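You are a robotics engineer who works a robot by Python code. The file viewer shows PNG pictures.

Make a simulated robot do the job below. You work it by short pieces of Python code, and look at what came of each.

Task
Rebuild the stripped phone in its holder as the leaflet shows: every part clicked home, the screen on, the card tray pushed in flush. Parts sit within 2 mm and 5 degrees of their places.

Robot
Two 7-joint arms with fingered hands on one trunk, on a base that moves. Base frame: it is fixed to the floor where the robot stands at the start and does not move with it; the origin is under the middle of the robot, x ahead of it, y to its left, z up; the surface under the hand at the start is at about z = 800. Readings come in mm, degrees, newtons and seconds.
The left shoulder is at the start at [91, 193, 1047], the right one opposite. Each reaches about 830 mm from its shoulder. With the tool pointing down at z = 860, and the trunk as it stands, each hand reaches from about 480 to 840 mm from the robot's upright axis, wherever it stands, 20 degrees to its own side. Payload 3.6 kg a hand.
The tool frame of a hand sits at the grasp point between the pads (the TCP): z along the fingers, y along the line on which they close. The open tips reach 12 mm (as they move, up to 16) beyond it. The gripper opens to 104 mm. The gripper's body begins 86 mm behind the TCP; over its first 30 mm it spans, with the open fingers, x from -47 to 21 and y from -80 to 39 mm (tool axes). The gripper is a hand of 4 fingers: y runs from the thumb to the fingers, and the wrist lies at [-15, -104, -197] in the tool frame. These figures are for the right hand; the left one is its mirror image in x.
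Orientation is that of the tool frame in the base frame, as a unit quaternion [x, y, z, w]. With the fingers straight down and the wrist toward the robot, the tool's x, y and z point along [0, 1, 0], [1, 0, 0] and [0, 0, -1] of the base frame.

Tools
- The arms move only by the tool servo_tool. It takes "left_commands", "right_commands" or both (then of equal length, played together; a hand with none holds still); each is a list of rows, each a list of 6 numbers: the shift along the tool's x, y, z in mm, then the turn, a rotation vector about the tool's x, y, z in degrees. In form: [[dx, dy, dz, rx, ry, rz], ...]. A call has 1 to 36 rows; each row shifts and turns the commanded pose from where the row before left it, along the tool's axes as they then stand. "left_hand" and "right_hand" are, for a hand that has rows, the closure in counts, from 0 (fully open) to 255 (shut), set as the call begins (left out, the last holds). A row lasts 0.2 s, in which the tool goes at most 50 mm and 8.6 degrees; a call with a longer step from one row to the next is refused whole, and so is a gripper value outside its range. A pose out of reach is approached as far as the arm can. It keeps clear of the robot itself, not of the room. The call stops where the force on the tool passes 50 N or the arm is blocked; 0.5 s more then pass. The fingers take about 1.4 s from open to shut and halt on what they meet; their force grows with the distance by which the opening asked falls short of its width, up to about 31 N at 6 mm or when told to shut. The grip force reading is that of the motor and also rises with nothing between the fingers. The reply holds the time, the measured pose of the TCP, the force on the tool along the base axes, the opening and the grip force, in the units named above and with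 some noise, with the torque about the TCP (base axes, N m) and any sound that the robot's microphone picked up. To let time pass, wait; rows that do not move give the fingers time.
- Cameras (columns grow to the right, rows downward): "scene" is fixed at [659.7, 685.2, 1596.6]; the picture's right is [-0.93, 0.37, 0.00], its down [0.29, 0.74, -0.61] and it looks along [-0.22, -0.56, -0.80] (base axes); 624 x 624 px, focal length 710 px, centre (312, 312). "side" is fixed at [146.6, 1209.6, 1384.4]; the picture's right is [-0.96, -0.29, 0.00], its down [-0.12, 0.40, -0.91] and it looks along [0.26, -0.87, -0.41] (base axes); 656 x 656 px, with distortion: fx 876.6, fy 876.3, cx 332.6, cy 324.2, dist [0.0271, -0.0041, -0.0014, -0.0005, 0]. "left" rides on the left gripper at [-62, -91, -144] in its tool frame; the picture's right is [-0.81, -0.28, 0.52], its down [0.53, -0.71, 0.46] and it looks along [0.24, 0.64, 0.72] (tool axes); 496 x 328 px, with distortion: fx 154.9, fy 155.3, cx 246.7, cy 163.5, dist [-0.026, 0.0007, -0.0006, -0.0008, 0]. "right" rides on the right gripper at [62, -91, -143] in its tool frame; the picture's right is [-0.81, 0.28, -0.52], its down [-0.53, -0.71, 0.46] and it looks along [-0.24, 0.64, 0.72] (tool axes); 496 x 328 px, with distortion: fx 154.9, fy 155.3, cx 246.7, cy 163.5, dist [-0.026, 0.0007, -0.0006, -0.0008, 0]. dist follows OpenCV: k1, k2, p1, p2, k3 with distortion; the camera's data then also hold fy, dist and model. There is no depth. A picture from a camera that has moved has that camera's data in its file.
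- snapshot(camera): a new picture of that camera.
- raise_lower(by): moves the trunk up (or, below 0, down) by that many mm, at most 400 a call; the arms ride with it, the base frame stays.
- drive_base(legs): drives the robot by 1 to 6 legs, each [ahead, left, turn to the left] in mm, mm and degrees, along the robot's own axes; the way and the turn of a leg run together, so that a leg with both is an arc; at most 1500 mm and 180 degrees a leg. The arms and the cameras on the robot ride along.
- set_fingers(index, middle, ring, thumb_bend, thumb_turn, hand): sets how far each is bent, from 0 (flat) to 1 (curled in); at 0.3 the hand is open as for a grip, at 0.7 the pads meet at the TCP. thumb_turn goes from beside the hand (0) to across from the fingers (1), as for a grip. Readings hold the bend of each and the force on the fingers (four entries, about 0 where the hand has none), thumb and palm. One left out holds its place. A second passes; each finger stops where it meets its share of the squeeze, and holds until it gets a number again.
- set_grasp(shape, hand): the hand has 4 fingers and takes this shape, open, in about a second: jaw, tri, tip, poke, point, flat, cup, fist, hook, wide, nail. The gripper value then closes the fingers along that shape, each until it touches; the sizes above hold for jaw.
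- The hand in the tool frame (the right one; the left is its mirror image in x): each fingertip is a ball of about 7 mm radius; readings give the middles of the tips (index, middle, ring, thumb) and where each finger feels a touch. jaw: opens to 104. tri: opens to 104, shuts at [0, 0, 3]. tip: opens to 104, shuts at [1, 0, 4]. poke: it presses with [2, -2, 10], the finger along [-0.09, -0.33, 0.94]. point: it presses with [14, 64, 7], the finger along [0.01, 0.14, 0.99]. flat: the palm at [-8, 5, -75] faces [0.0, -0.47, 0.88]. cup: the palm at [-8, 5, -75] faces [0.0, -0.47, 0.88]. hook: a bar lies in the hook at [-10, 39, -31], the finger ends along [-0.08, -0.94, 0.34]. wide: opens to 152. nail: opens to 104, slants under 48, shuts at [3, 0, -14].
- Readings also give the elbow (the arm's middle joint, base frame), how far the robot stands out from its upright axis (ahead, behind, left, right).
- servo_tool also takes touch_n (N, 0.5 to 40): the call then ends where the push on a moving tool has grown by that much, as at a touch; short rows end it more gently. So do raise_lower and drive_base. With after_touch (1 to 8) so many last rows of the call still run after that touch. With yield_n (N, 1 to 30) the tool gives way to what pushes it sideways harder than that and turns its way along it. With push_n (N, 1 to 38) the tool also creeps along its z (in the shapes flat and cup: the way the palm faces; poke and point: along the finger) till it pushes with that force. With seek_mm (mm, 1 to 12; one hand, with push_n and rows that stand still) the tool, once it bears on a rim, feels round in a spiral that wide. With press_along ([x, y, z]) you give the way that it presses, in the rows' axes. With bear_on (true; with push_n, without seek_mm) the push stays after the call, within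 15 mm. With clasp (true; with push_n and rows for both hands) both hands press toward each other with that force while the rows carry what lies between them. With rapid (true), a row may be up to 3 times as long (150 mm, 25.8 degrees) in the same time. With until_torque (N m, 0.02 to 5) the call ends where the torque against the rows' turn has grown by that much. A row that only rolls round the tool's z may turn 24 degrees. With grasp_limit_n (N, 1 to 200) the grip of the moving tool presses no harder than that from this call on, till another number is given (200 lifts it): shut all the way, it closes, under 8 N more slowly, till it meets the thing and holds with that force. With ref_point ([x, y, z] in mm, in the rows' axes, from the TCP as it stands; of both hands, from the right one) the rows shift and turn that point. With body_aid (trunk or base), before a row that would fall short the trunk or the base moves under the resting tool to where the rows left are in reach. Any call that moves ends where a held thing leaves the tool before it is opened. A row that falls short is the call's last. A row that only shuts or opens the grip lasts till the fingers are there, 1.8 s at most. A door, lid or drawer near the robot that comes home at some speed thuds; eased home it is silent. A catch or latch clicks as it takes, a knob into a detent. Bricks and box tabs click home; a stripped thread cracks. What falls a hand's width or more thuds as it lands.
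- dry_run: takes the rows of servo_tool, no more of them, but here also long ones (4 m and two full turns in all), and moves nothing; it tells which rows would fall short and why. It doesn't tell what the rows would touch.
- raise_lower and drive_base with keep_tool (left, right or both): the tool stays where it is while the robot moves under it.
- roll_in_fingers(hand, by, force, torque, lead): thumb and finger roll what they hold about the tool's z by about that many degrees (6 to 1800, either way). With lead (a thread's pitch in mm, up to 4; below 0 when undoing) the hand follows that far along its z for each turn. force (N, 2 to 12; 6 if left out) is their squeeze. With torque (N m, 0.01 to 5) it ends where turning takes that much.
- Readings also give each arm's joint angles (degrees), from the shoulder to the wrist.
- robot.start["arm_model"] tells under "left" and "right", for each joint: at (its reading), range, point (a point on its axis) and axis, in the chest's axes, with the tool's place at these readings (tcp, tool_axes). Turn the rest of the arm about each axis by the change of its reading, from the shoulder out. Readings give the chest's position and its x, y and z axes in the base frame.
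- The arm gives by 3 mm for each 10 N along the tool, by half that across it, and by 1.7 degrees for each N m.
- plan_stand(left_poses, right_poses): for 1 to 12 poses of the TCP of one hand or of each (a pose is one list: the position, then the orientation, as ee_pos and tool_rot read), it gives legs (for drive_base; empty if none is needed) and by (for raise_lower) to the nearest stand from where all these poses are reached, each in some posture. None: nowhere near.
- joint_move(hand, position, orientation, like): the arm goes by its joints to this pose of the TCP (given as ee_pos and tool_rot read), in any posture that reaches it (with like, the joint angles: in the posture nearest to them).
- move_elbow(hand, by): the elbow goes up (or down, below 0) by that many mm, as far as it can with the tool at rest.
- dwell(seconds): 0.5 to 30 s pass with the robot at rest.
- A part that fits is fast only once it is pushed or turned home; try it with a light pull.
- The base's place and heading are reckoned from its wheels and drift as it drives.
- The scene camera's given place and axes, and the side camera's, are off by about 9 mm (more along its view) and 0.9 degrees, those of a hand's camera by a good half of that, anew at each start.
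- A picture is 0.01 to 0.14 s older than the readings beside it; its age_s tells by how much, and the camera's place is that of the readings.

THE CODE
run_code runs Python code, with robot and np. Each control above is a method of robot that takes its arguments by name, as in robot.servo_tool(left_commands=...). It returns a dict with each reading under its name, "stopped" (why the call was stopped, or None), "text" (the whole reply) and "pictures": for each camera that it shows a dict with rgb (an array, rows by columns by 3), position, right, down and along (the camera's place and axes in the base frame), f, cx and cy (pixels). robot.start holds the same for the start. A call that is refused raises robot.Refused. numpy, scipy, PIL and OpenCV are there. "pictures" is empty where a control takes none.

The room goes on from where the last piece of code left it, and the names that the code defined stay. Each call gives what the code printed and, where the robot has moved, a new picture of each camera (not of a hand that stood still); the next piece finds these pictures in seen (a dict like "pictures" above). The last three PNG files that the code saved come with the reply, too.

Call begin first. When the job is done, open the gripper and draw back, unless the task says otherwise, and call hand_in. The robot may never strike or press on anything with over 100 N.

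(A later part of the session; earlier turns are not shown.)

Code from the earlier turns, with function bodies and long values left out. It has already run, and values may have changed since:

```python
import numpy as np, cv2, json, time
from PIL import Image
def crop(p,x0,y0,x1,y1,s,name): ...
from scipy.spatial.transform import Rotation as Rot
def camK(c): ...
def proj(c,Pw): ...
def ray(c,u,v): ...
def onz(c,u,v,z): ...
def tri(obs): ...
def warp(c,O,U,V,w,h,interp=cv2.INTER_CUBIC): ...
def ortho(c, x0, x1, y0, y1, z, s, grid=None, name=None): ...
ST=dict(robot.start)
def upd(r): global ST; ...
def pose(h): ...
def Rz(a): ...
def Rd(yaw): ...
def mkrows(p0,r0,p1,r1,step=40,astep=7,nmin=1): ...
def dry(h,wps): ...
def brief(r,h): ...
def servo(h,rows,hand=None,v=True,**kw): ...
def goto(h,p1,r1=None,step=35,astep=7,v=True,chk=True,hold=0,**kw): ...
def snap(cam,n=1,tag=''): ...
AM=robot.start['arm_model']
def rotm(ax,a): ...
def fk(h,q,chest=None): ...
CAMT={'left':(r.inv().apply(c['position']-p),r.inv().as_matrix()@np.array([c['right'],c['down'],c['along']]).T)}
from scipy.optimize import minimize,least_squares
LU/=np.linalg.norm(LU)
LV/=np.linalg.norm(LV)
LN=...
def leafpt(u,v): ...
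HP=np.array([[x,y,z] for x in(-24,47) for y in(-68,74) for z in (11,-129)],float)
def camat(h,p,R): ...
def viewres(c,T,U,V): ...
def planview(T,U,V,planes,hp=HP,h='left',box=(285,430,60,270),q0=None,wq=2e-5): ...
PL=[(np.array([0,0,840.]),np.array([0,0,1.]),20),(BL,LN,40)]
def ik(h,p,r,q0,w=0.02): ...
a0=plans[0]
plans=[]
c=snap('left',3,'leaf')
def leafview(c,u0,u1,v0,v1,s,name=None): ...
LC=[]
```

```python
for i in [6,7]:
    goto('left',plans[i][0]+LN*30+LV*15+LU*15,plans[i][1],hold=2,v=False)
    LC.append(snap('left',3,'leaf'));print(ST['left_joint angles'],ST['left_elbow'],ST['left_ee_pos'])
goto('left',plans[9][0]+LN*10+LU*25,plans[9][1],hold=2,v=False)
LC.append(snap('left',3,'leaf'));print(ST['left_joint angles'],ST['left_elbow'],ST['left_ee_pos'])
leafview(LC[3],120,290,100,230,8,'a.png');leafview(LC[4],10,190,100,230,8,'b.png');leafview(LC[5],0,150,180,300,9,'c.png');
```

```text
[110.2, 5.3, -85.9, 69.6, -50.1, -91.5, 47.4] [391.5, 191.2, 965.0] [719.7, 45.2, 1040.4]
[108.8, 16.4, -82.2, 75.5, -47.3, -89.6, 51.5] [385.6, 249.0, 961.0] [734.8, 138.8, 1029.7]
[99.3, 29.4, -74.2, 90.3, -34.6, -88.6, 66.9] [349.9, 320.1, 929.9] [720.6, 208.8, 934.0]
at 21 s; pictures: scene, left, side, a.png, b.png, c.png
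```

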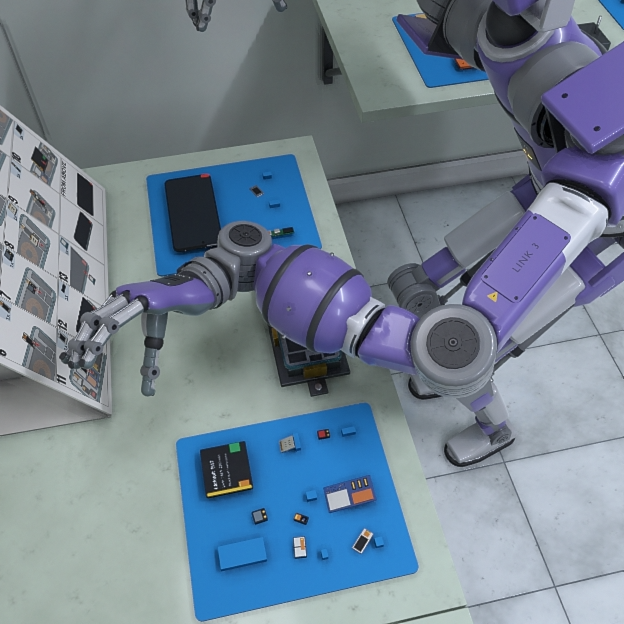

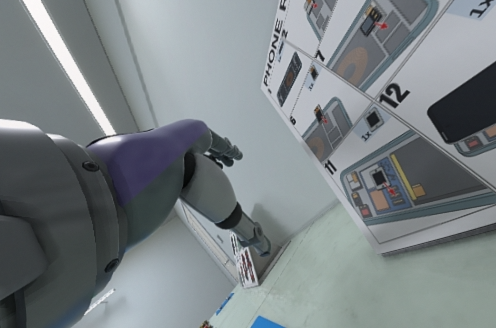

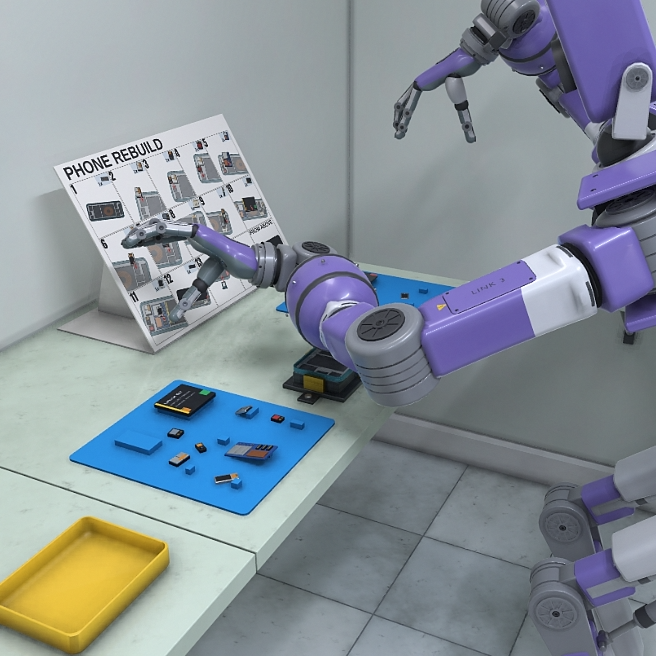

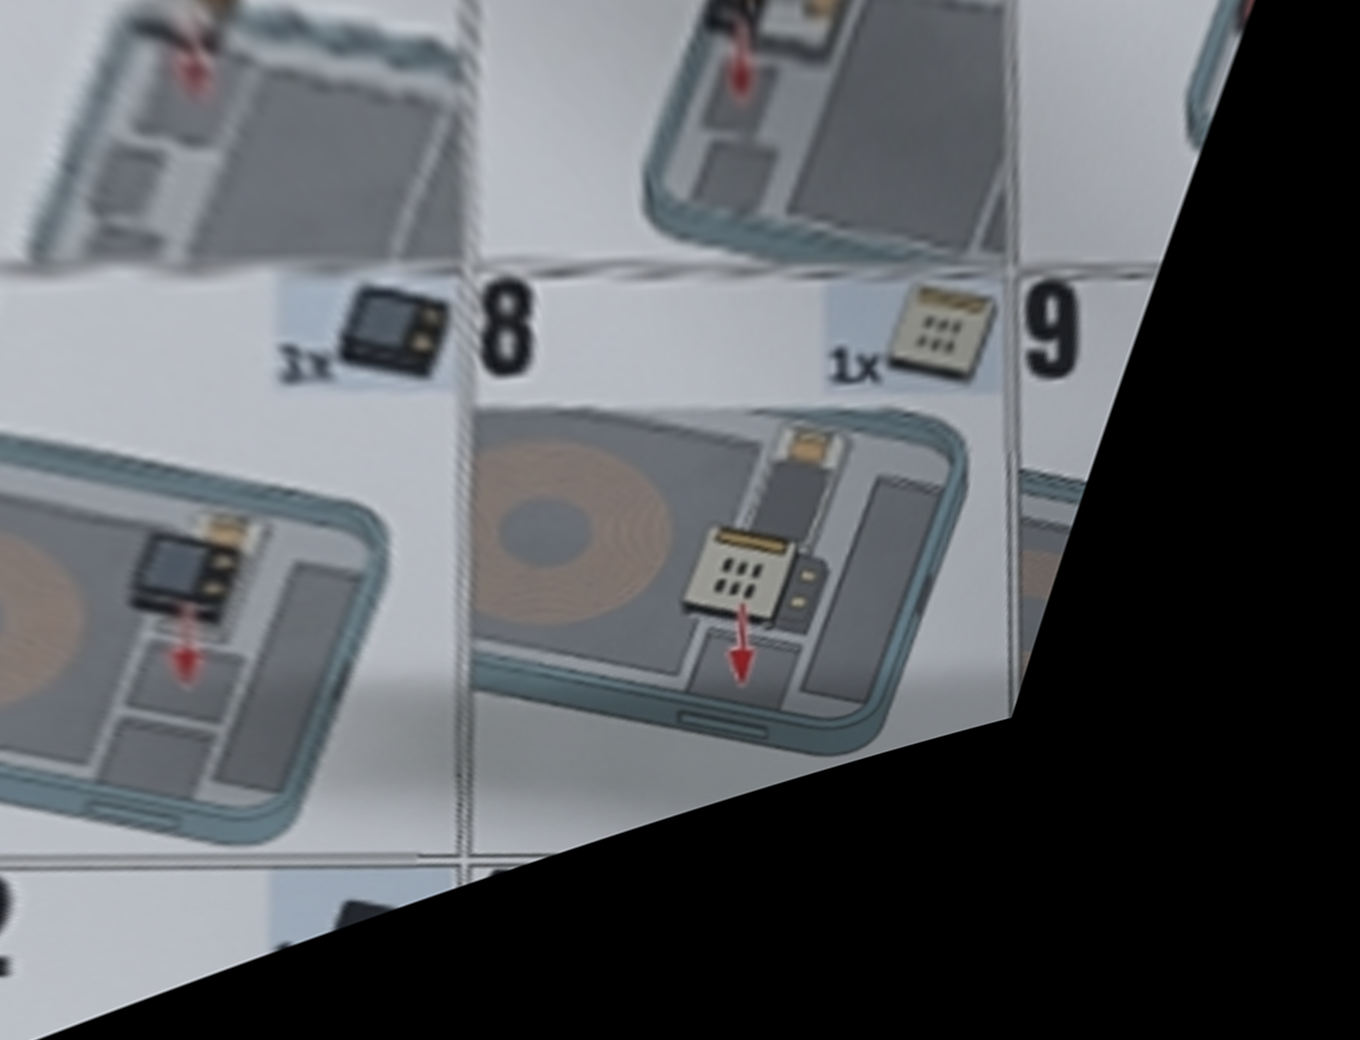

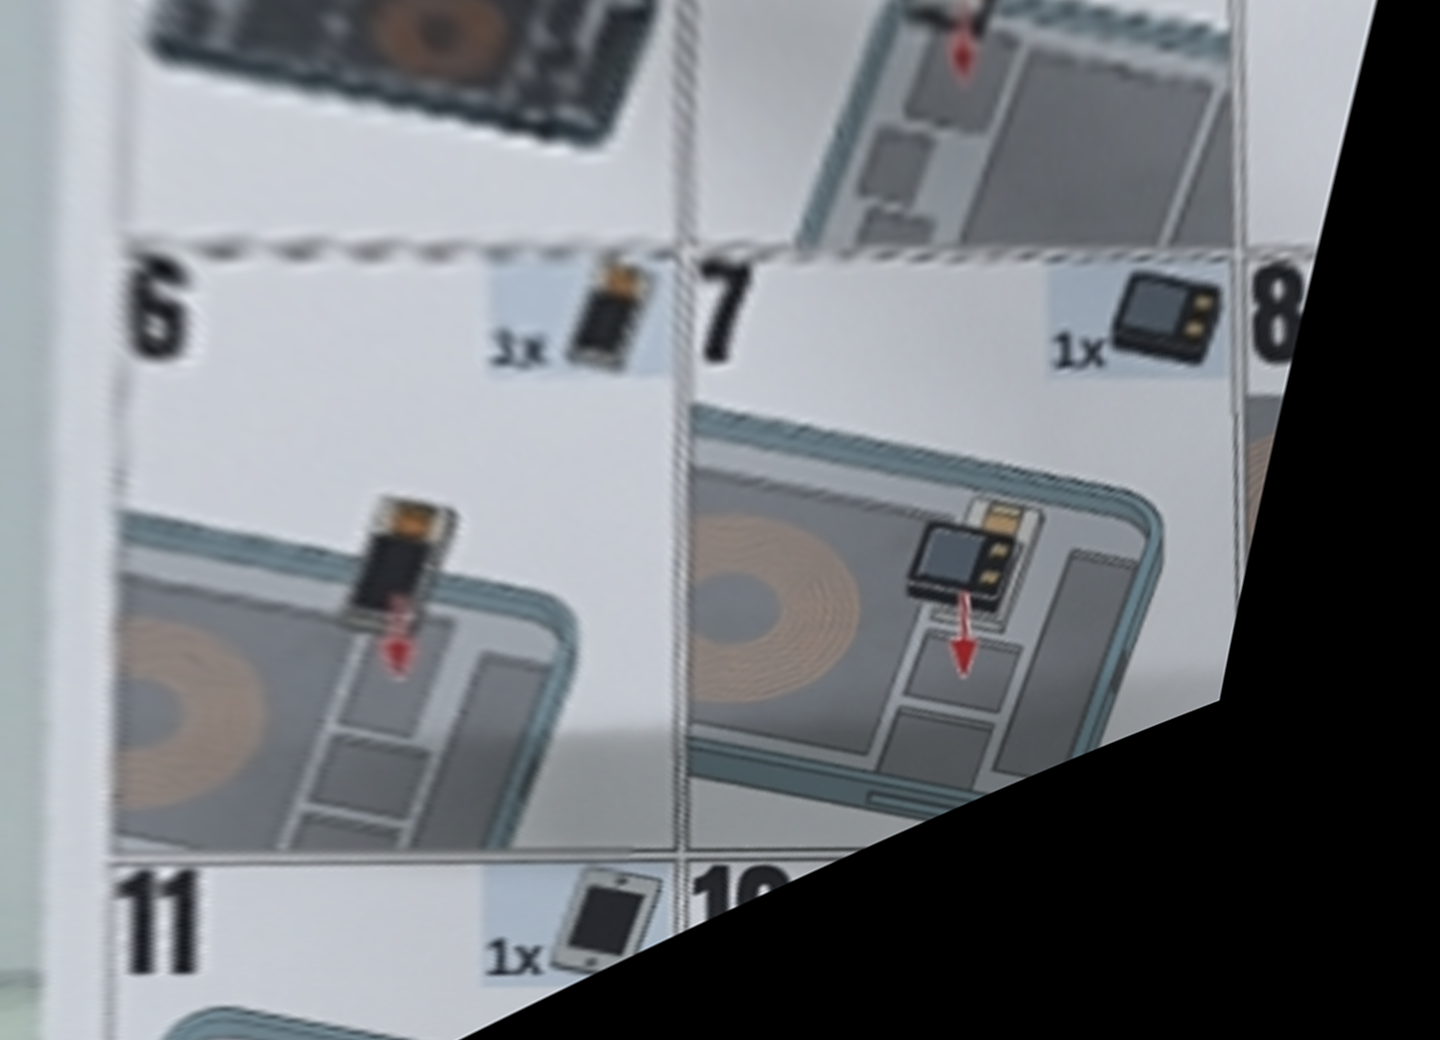

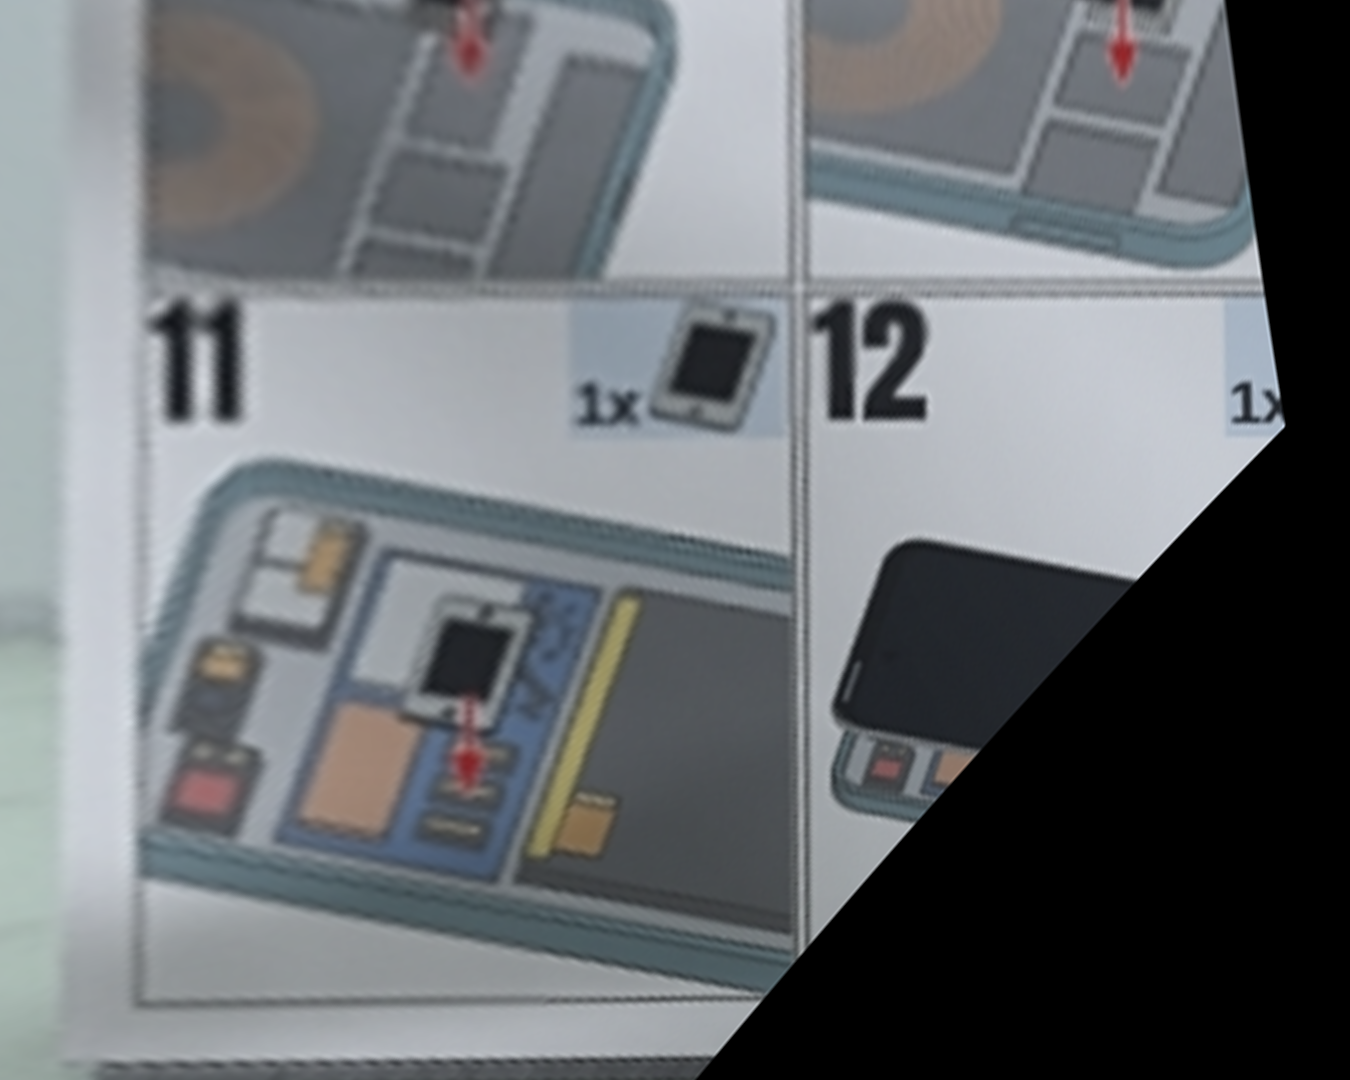

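```python
goto('left',plans[10][0]+LN*15+LU*20,plans[10][1],hold=2,v=False)
LC.append(snap('left',3,'leaf'));print(fk('left',ST['left_joint angles'])[2][3:])
goto('left',plans[11][0]+LN*15+LU*15,plans[11][1],hold=2,v=False)
LC.append(snap('left',3,'leaf'));print(fk('left',ST['left_joint angles'])[2][3:])
goto('left',plans[5][0]+LN*55+LV*30+LU*90,plans[5][1],hold=2,v=False)
LC.append(snap('left',3,'leaf'));print(fk('left',ST['left_joint angles'])[2][3:])
leafview(LC[6],80,230,180,300,9,'a.png');leafview(LC[7],160,310,180,300,9,'b.png');leafview(LC[8],270,420,110,240,9,'c.png');
```

```text
[[370.24 262.63 923.89]
 [433.23 189.49 919.37]
 [514.94  12.21 935.06]
 [559.19  43.01 946.08]]
[[379.35 191.92 925.04]
 [435.96 113.79 919.62]
 [503.01 -69.58 934.61]
 [546.3  -37.18 944.86]]
[[ 377.45   85.11  976.41]
 [ 431.26    6.72  959.16]
 [ 487.85 -179.06  934.06]
 [ 528.98 -170.29  969.56]]
at 25 s; pictures: scene, left, side, a.png, b.png, c.png
```

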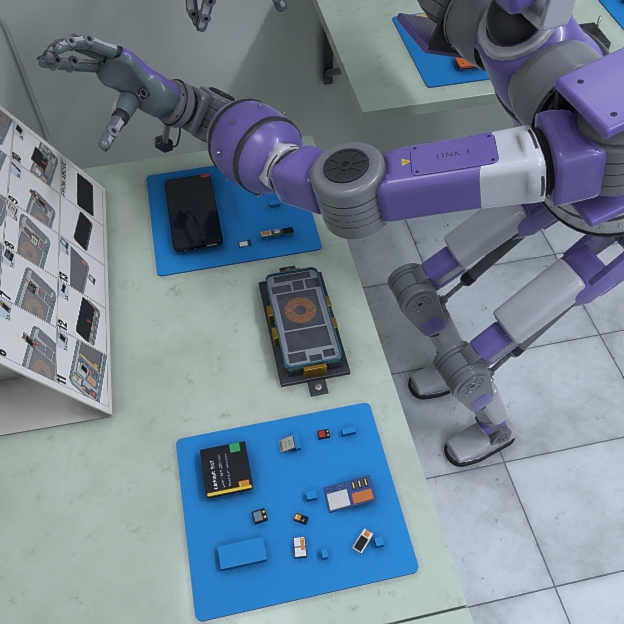

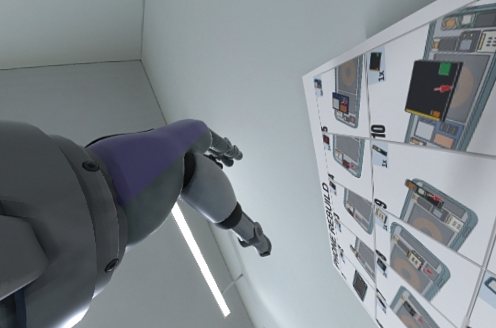

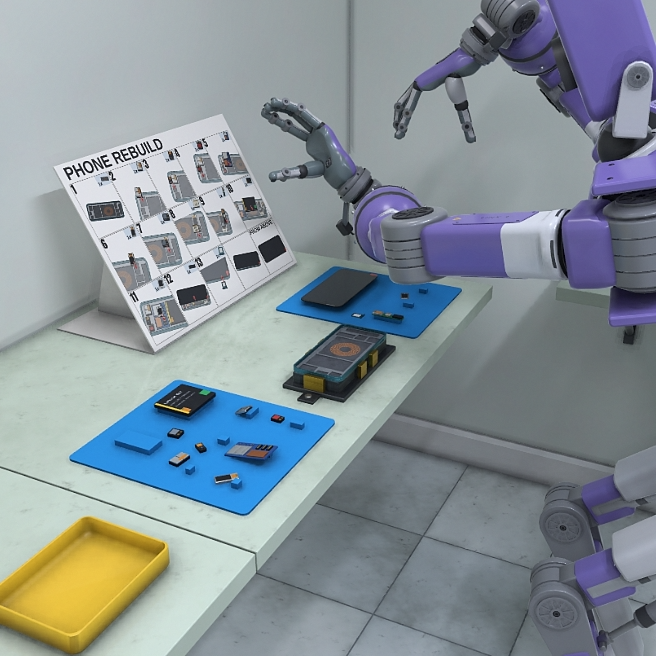

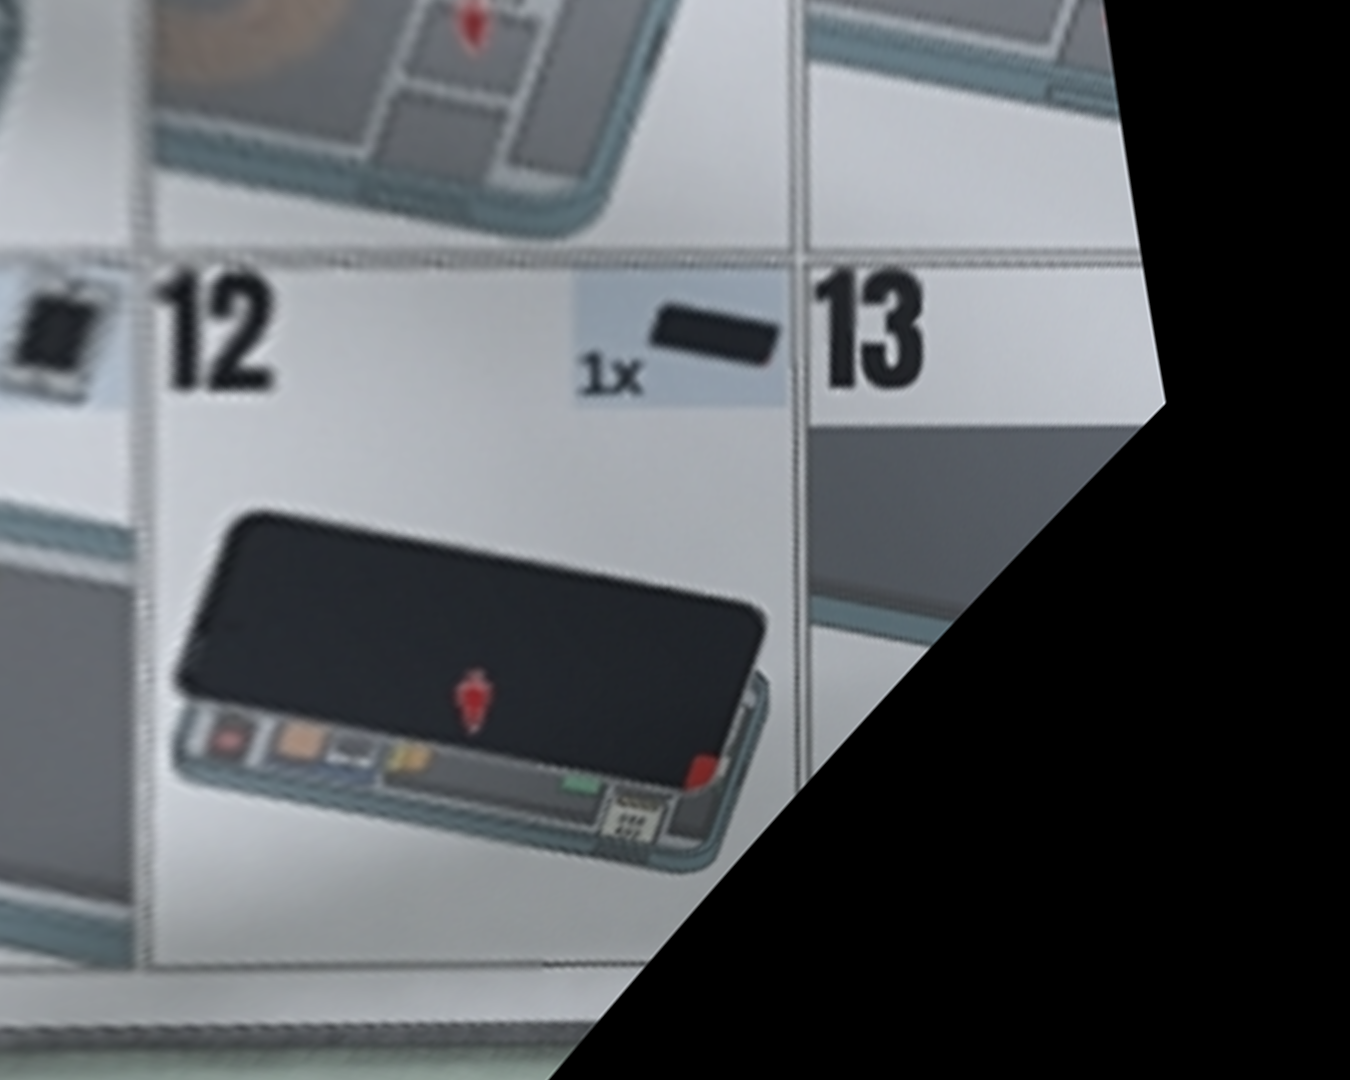

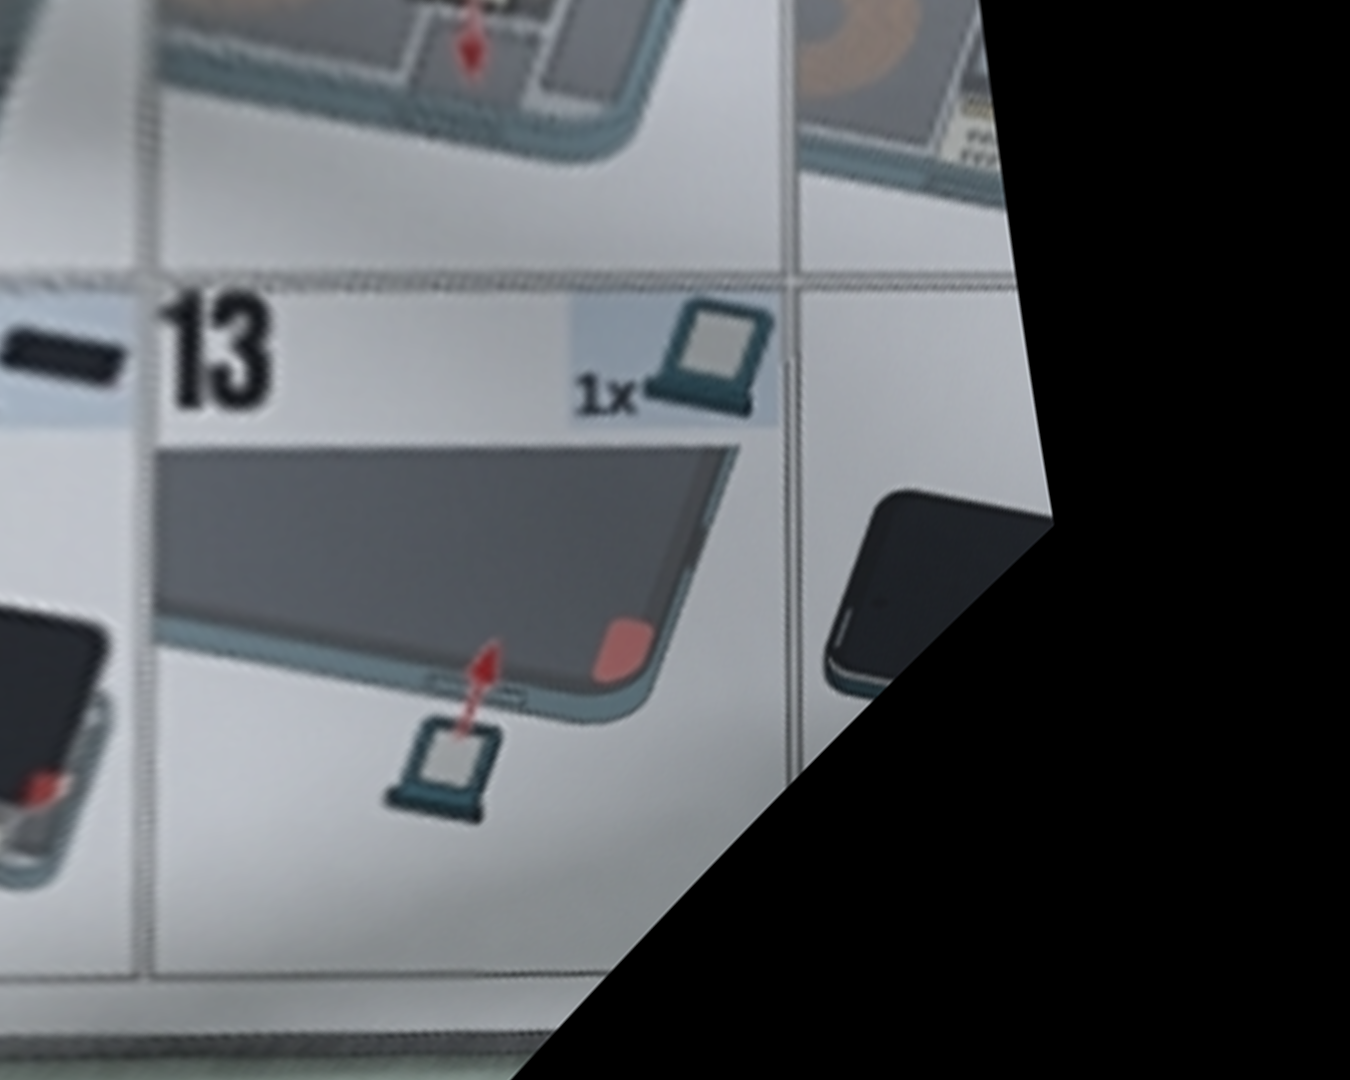

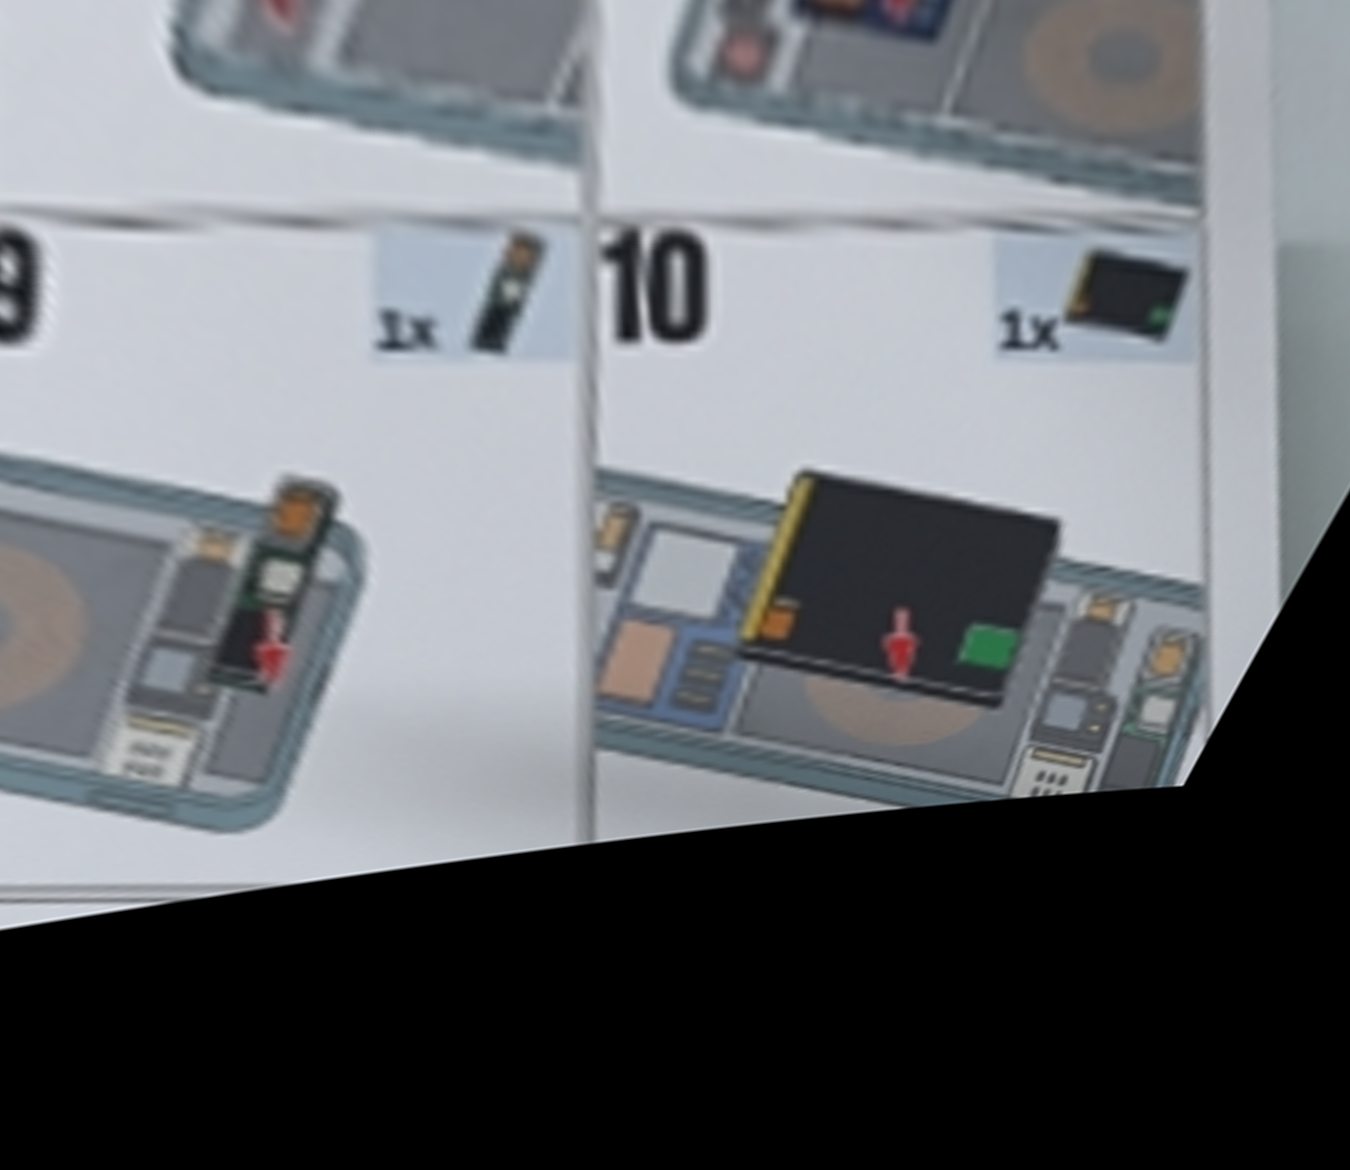

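```python
goto('left',[640,50,1080],plans[5][1],v=False)
goto('left',[560,200,1000],Rd(10),v=False)
o=upd(robot.set_grasp(shape='nail',hand='left'));print(o['left_fingertips'],o['left_width'])
PC=np.array([455,115,832.])
def viewpose(T,R,tt):
    # put target T at tool-frame location tt
    return np.array(T)-R.apply(tt),R
CAL=[]
for yaw,tilt,tt in [(0,(0,0),(-75,-25,40)),(40,(0,0),(-75,-25,40)),(75,(0,0),(-80,-10,50)),(-30,(0,0),(-75,-25,40)),(-65,(0,0),(-75,-25,45)),(-100,(0,0),(-75,-25,45))]:
    R=Rd(yaw)*Rot.from_euler('xy',tilt,degrees=True)
    p,R=viewpose(PC,R,tt)
    goto('left',p,R,hold=3,v=False);CAL.append(snap('left',3,'phone'));print(ST['left_ee_pos'],ST['left_joint angles'],ST['left_elbow'])
Image.fromarray(np.vstack([np.hstack([c['rgb'] for c in CAL[:3]]),np.hstack([c['rgb'] for c in CAL[3:6]])])).save('a.png')
Image.fromarray(np.vstack([np.hstack([ortho(c,390,520,10,220,832,3) for c in CAL[i:i+2]]) for i in (0,2,4)])).save('b.png')
```

```text
[[0.2, 56.0, 2.9], [8.9, -2.4, -43.2], [25.4, -6.3, -50.8], [-0.3, -59.6, 1.7]] 101.6
[478.9, 192.2, 871.5] [104.5, 62.7, -61.0, 135.2, 55.5, -89.7, 65.8] [249.1, 460.6, 999.2]
[427.3, 188.7, 872.8] [126.7, 51.8, -84.2, 141.2, 64.6, -115.5, 121.1] [306.6, 420.6, 1052.7]
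[380.0, 143.8, 882.9] [156.9, 28.5, -112.2, 133.8, 101.4, -104.0, 171.9] [342.3, 316.1, 1182.0]
[515.7, 168.0, 871.6] [146.7, 62.7, -110.3, 121.5, 77.4, -51.7, 34.7] [252.6, 458.6, 1096.2]
[532.9, 124.3, 874.9] [139.3, 53.6, -103.0, 104.7, 109.0, -50.8, -19.5] [298.8, 424.2, 1087.2]
[524.3, 77.3, 876.5] [132.4, 40.8, -95.4, 89.7, 125.9, -67.2, -58.1] [342.6, 372.3, 1074.7]
at 45 s; pictures: scene, left, side, a.png, b.png
```

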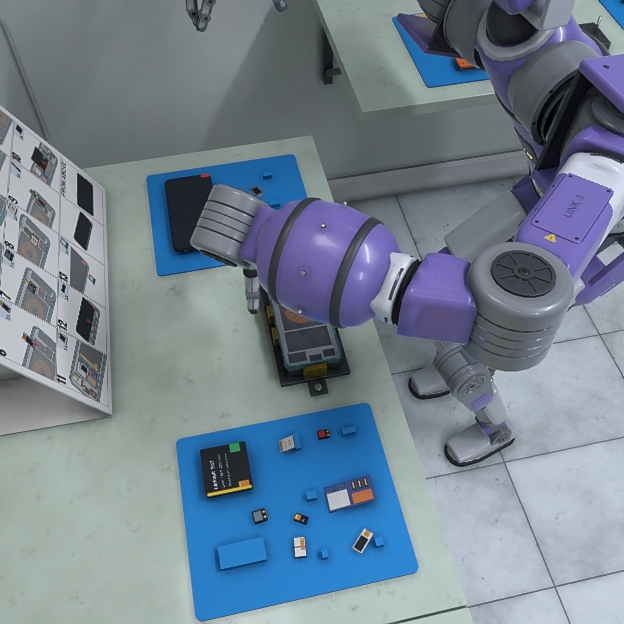

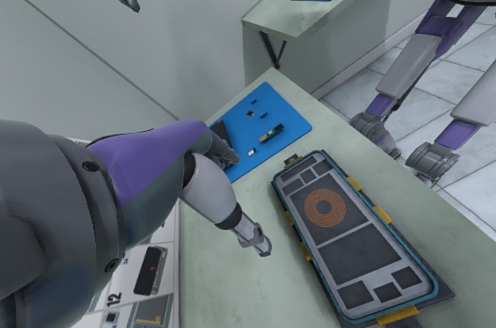

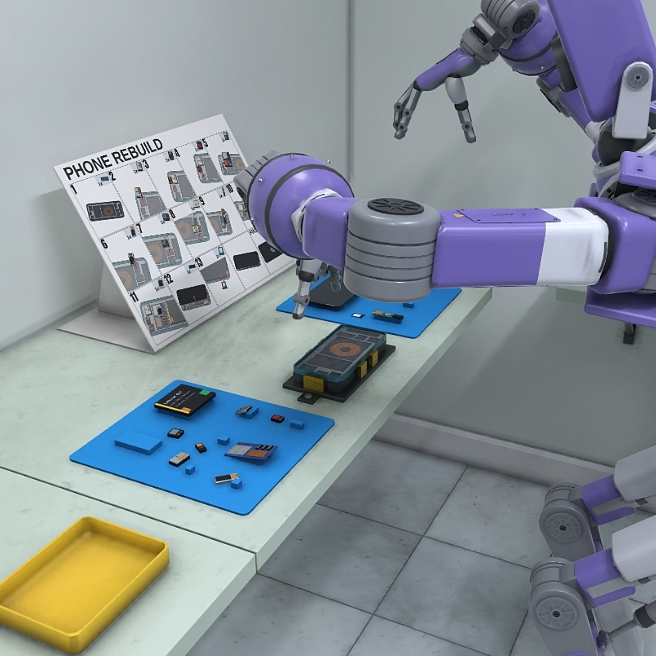

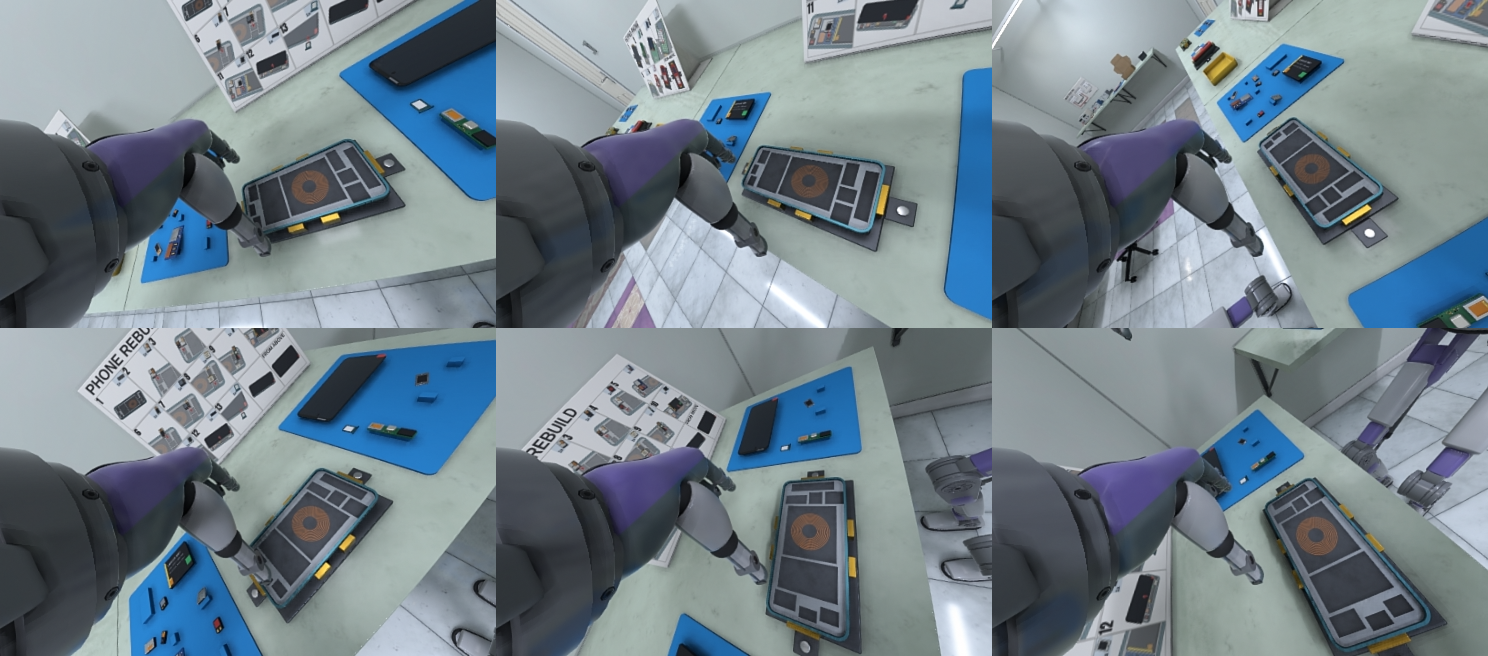

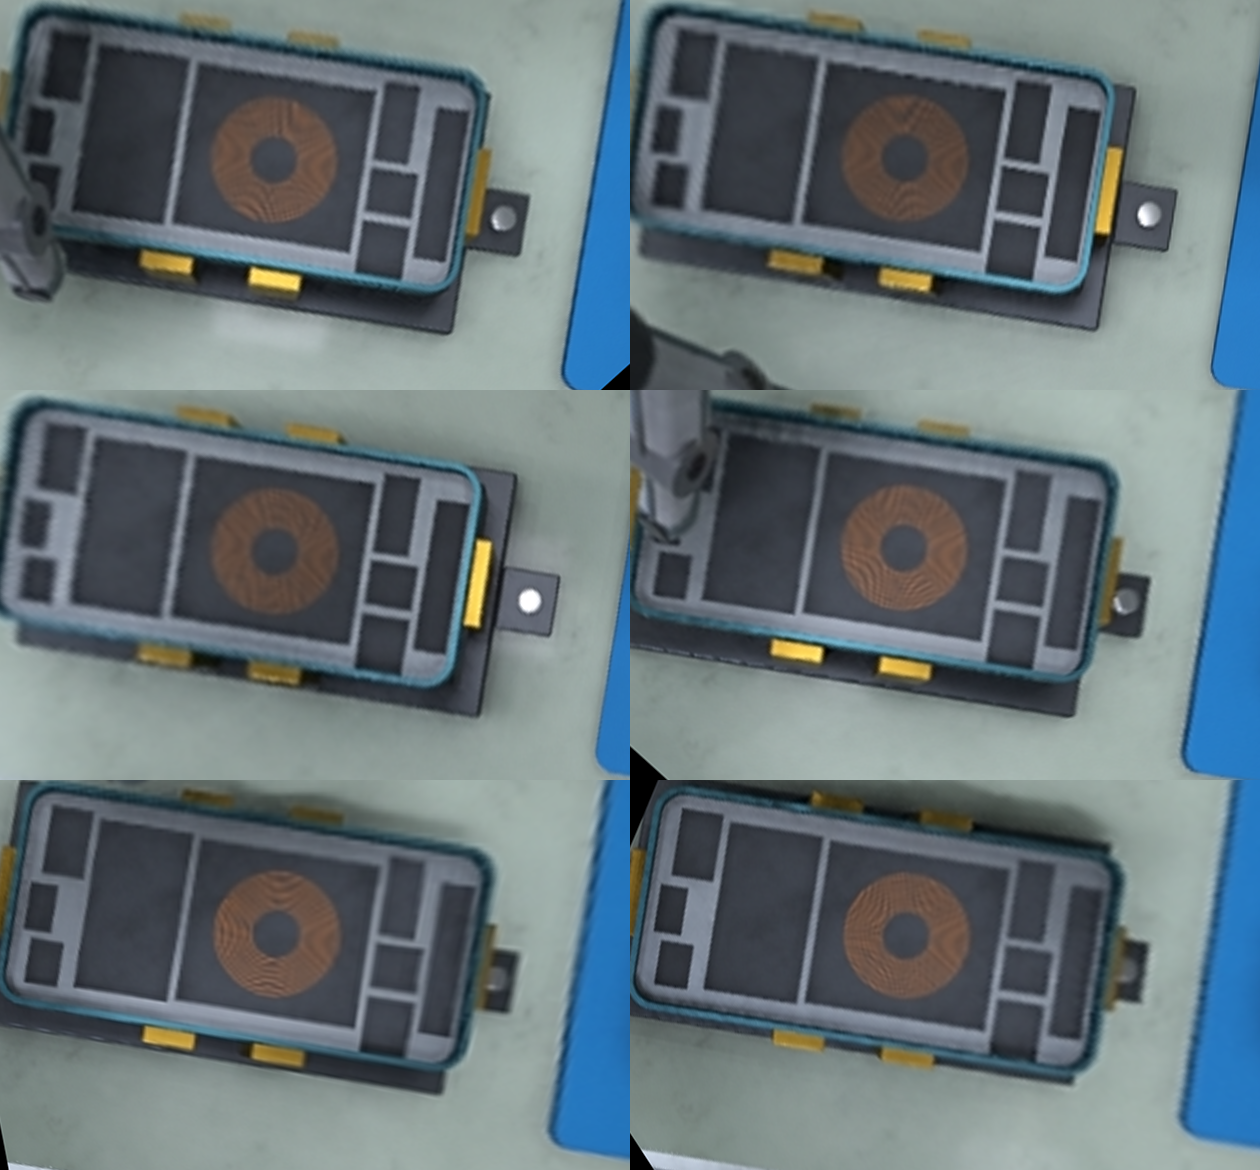

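```python
def lowest(h,p,R,hp=HP):
    return min((R.apply(hp)+p)[:,2].min(),(p+R.apply(CAMT[h][0]))[2]-25,(p+R.apply([15,-104,-197]))[2]-60)
def viewpix(T,R,uv,dist,h='left'):
    c=camat(h,np.zeros(3),R.as_matrix());t,w=ray(c,*uv)
    return np.array(T)-w*dist-t
for yaw,tilt,uv,dist in [(-90,(0,-35),(350,170),170),(-50,(0,-35),(350,170),170),(-10,(0,-35),(350,170),160),(20,(20,-30),(350,170),160),(0,(35,0),(340,200),170),(-50,(30,0),(340,200),170),(-30,(0,15),(320,160),280),(-10,(0,0),(370,150),300)]:
    R=Rd(yaw)*Rot.from_euler('xy',tilt,degrees=True)
    p=viewpix(PC,R,uv,dist)
    q,e=ik('left',p,R,np.array(ST['left_joint angles']))
    print(p,round(lowest('left',p,R)),R.apply([0,0,1]),q.round(),e,fk('left',q)[2][3:6,2])
```

```text
[544.16  83.92 782.61] 747 [-0.57 -0.   -0.82] [116.  16. -95.  35. 137. -95. -62.] 0.0429111490415969 [994.47 975.92 935.64]
[543.28 148.5  782.61] 747 [-0.44 -0.37 -0.82] [ 119.   49. -100.   76.  141.  -57.  -33.] 0.003021793182175948 [1016.32  990.27  935.6 ]
[503.36 189.8  776.52] 741 [-0.1  -0.56 -0.82] [ 119.   75. -106.  114.   92.  -22.   33.] 0.07039015936680164 [1028.72  993.53  929.42]
[458.53 202.08 773.54] 719 [-0.16 -0.56 -0.81] [115.  79. -97. 125.  71. -43.  76.] 0.05656466402028898 [1028.41 1001.74  957.43]
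[505.63 194.38 821.05] 770 [-0.57  0.   -0.82] [ 144.   45. -117.   97.  100.  -74.   48.] 0.02317757039949609 [1109.87 1092.1  1042.51]
[548.84 126.66 825.51] 779 [-0.32  0.38 -0.87] [ 141.   31. -114.   86.  105.  -69.    1.] 0.013378898597984409 [1111.91 1096.51 1048.52]
[453.88 198.07 954.18] 937 [ 0.13  0.22 -0.97] [143.  69. -85. 137.  76. -79.  35.] 0.02685203493372384 [1091.62 1116.42 1148.58]
[463.27 284.77 945.45] 934 [ 0.  0. -1.] [142.  84. -87. 129.  82. -74.  37.] 0.02666989540381281 [1067.37 1095.99 1142.66]
at 45 s; pictures: none, as the robot has not moved
```

```python
def safeview(T,R,uv,zmin=862,dmin=60):
    for d in np.arange(dmin,500,3):
        p=viewpix(T,R,uv,d)
        if lowest('left',p,R)>=zmin: return p,d
cands=[]
q=np.array(ST['left_joint angles'])
for yaw,tilt,uv in [(-90,(0,30),(370,170)),(-50,(0,35),(370,170)),(-50,(-25,20),(370,140)),(-10,(0,40),(380,170)),(0,(-30,20),(370,120)),(30,(-10,35),(380,170)),(0,(20,10),(350,200)),(-50,(25,0),(340,200))]:
    R=Rd(yaw)*Rot.from_euler('xy',tilt,degrees=True)
    p,d=safeview(PC,R,uv,868)
    q,e=ik('left',p,R,q)
    print(p,d,R.apply([0,0,1]),q.round(),round(e,1),fk('left',q)[2][3:6,2]);cands.append((p,R))
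print(dry('left',cands)['text'])
```

```text
[549.52  72.79 890.14] 162 [ 0.5   0.   -0.87] [132.  52. -94. 115.  87. -44. -35.] 0.0 [1069.2  1070.3  1068.45]
[552.8  139.58 892.68] 156 [ 0.44  0.37 -0.82] [127.  53. -89. 127.  47. -70.  20.] 0.0 [1055.99 1059.   1062.86]
[542.01 204.35 912.89] 216 [ 0.51 -0.12 -0.85] [122.  80. -87. 123.  83. -26. -15.] 0.0 [1044.99 1044.61 1044.51]
[521.56 197.76 892.28] 144 [ 0.11  0.63 -0.77] [ 132.   43.  -96.  127.   44. -106.   54.] 0.0 [1071.97 1066.82 1053.06]
[405.43 264.42 918.14] 252 [ 0.5   0.3  -0.81] [118.  92. -71. 144.  55. -64.  44.] 84.9 [1055.46 1069.84 1090.73]
[451.09 216.96 901.92] 156 [-0.13  0.58 -0.81] [ 153.   32. -117.  129.   71. -115.  103.] 0.0 [1162.57 1131.6  1054.88]
[517.03 197.95 908.89] 231 [-0.34  0.16 -0.93] [ 148.   47. -104.  107.   86.  -87.   57.] 0.0 [1130.61 1135.34 1129.19]
[564.61 120.87 910.34] 252 [-0.27  0.32 -0.91] [138.  33. -93.  83. 100. -83.  -0.] 0.0 [1104.88 1117.27 1133.22]
left hand would fall short: row 5, 6 (row 5: joint 4 at its end (1 is at the shoulder); short by 86.0 mm and 20.0 degrees; another posture of the arm reaches the last pose; with body_aid the robot looks for a place from which the rows are in reach)
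left fingertips at the last pose, as now bent (base frame): [[597.0, 83.0, 885.0], [582.0, 114.0, 955.0], [595.0, 124.0, 964.0], [529.0, 163.0, 935.0]]
at 45 s; pictures: scene, side
```

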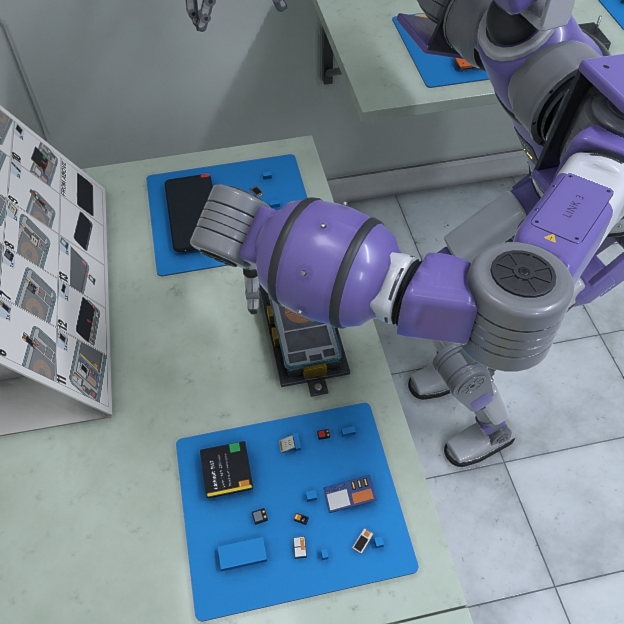

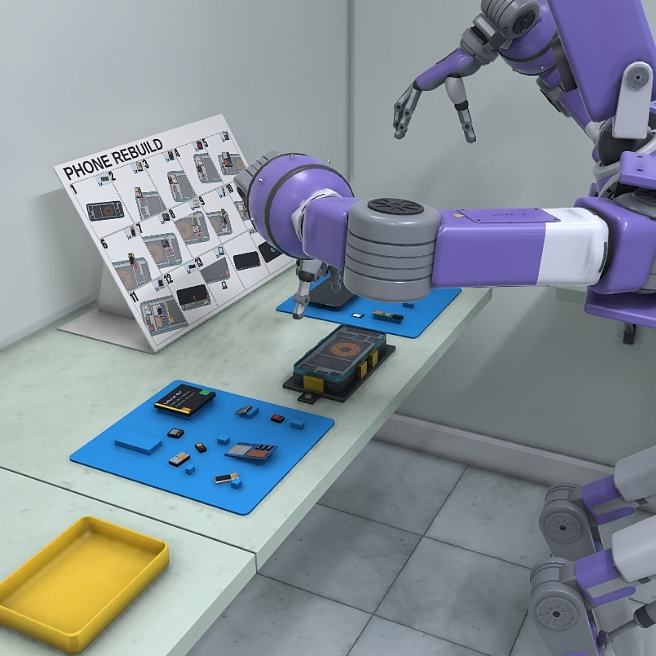

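```python
for i in [0,1,2,3,5,6,7]:
    goto('left',*cands[i],hold=4,v=False);CAL.append(snap('left',3,'phone'));print(ST['left_ee_pos'],ST['left_joint angles'],ST['left_elbow'])
goto('left',[480,250,980],Rd(-15),hold=4,v=False);CAL.append(snap('left',3,'phone'))
Image.fromarray(np.vstack([np.hstack([ortho(c,390,520,10,220,832,3) for c in CAL[i:i+2]]) for i in (6,8,10,12)])).save('b.png')
crop(CAL[9],260,60,496,290,6,'a.png')
```

```text
[550.2, 72.2, 889.3] [137.5, 51.2, -101.0, 114.3, 90.2, -39.8, -35.1] [306.4, 417.2, 1089.2]
[551.4, 140.1, 893.8] [138.0, 52.4, -101.8, 127.6, 47.4, -64.8, 25.9] [301.0, 423.2, 1090.8]
[544.7, 204.8, 912.8] [134.8, 79.5, -101.1, 122.3, 83.9, -24.1, -14.9] [174.4, 494.5, 1056.2]
[519.5, 197.3, 893.6] [138.6, 42.4, -103.1, 127.4, 47.5, -102.5, 58.2] [334.6, 382.9, 1100.8]
[452.0, 217.2, 901.5] [152.8, 32.8, -116.9, 129.4, 71.3, -115.3, 102.2] [344.3, 340.2, 1160.8]
[517.5, 198.6, 909.9] [148.9, 47.2, -105.2, 107.2, 85.6, -86.8, 56.9] [306.4, 404.1, 1134.2]
[563.8, 120.2, 909.7] [141.5, 33.0, -98.1, 82.9, 103.4, -80.4, -0.6] [359.3, 338.1, 1115.4]
at 62 s; pictures: scene, left, side, b.png, a.png
```

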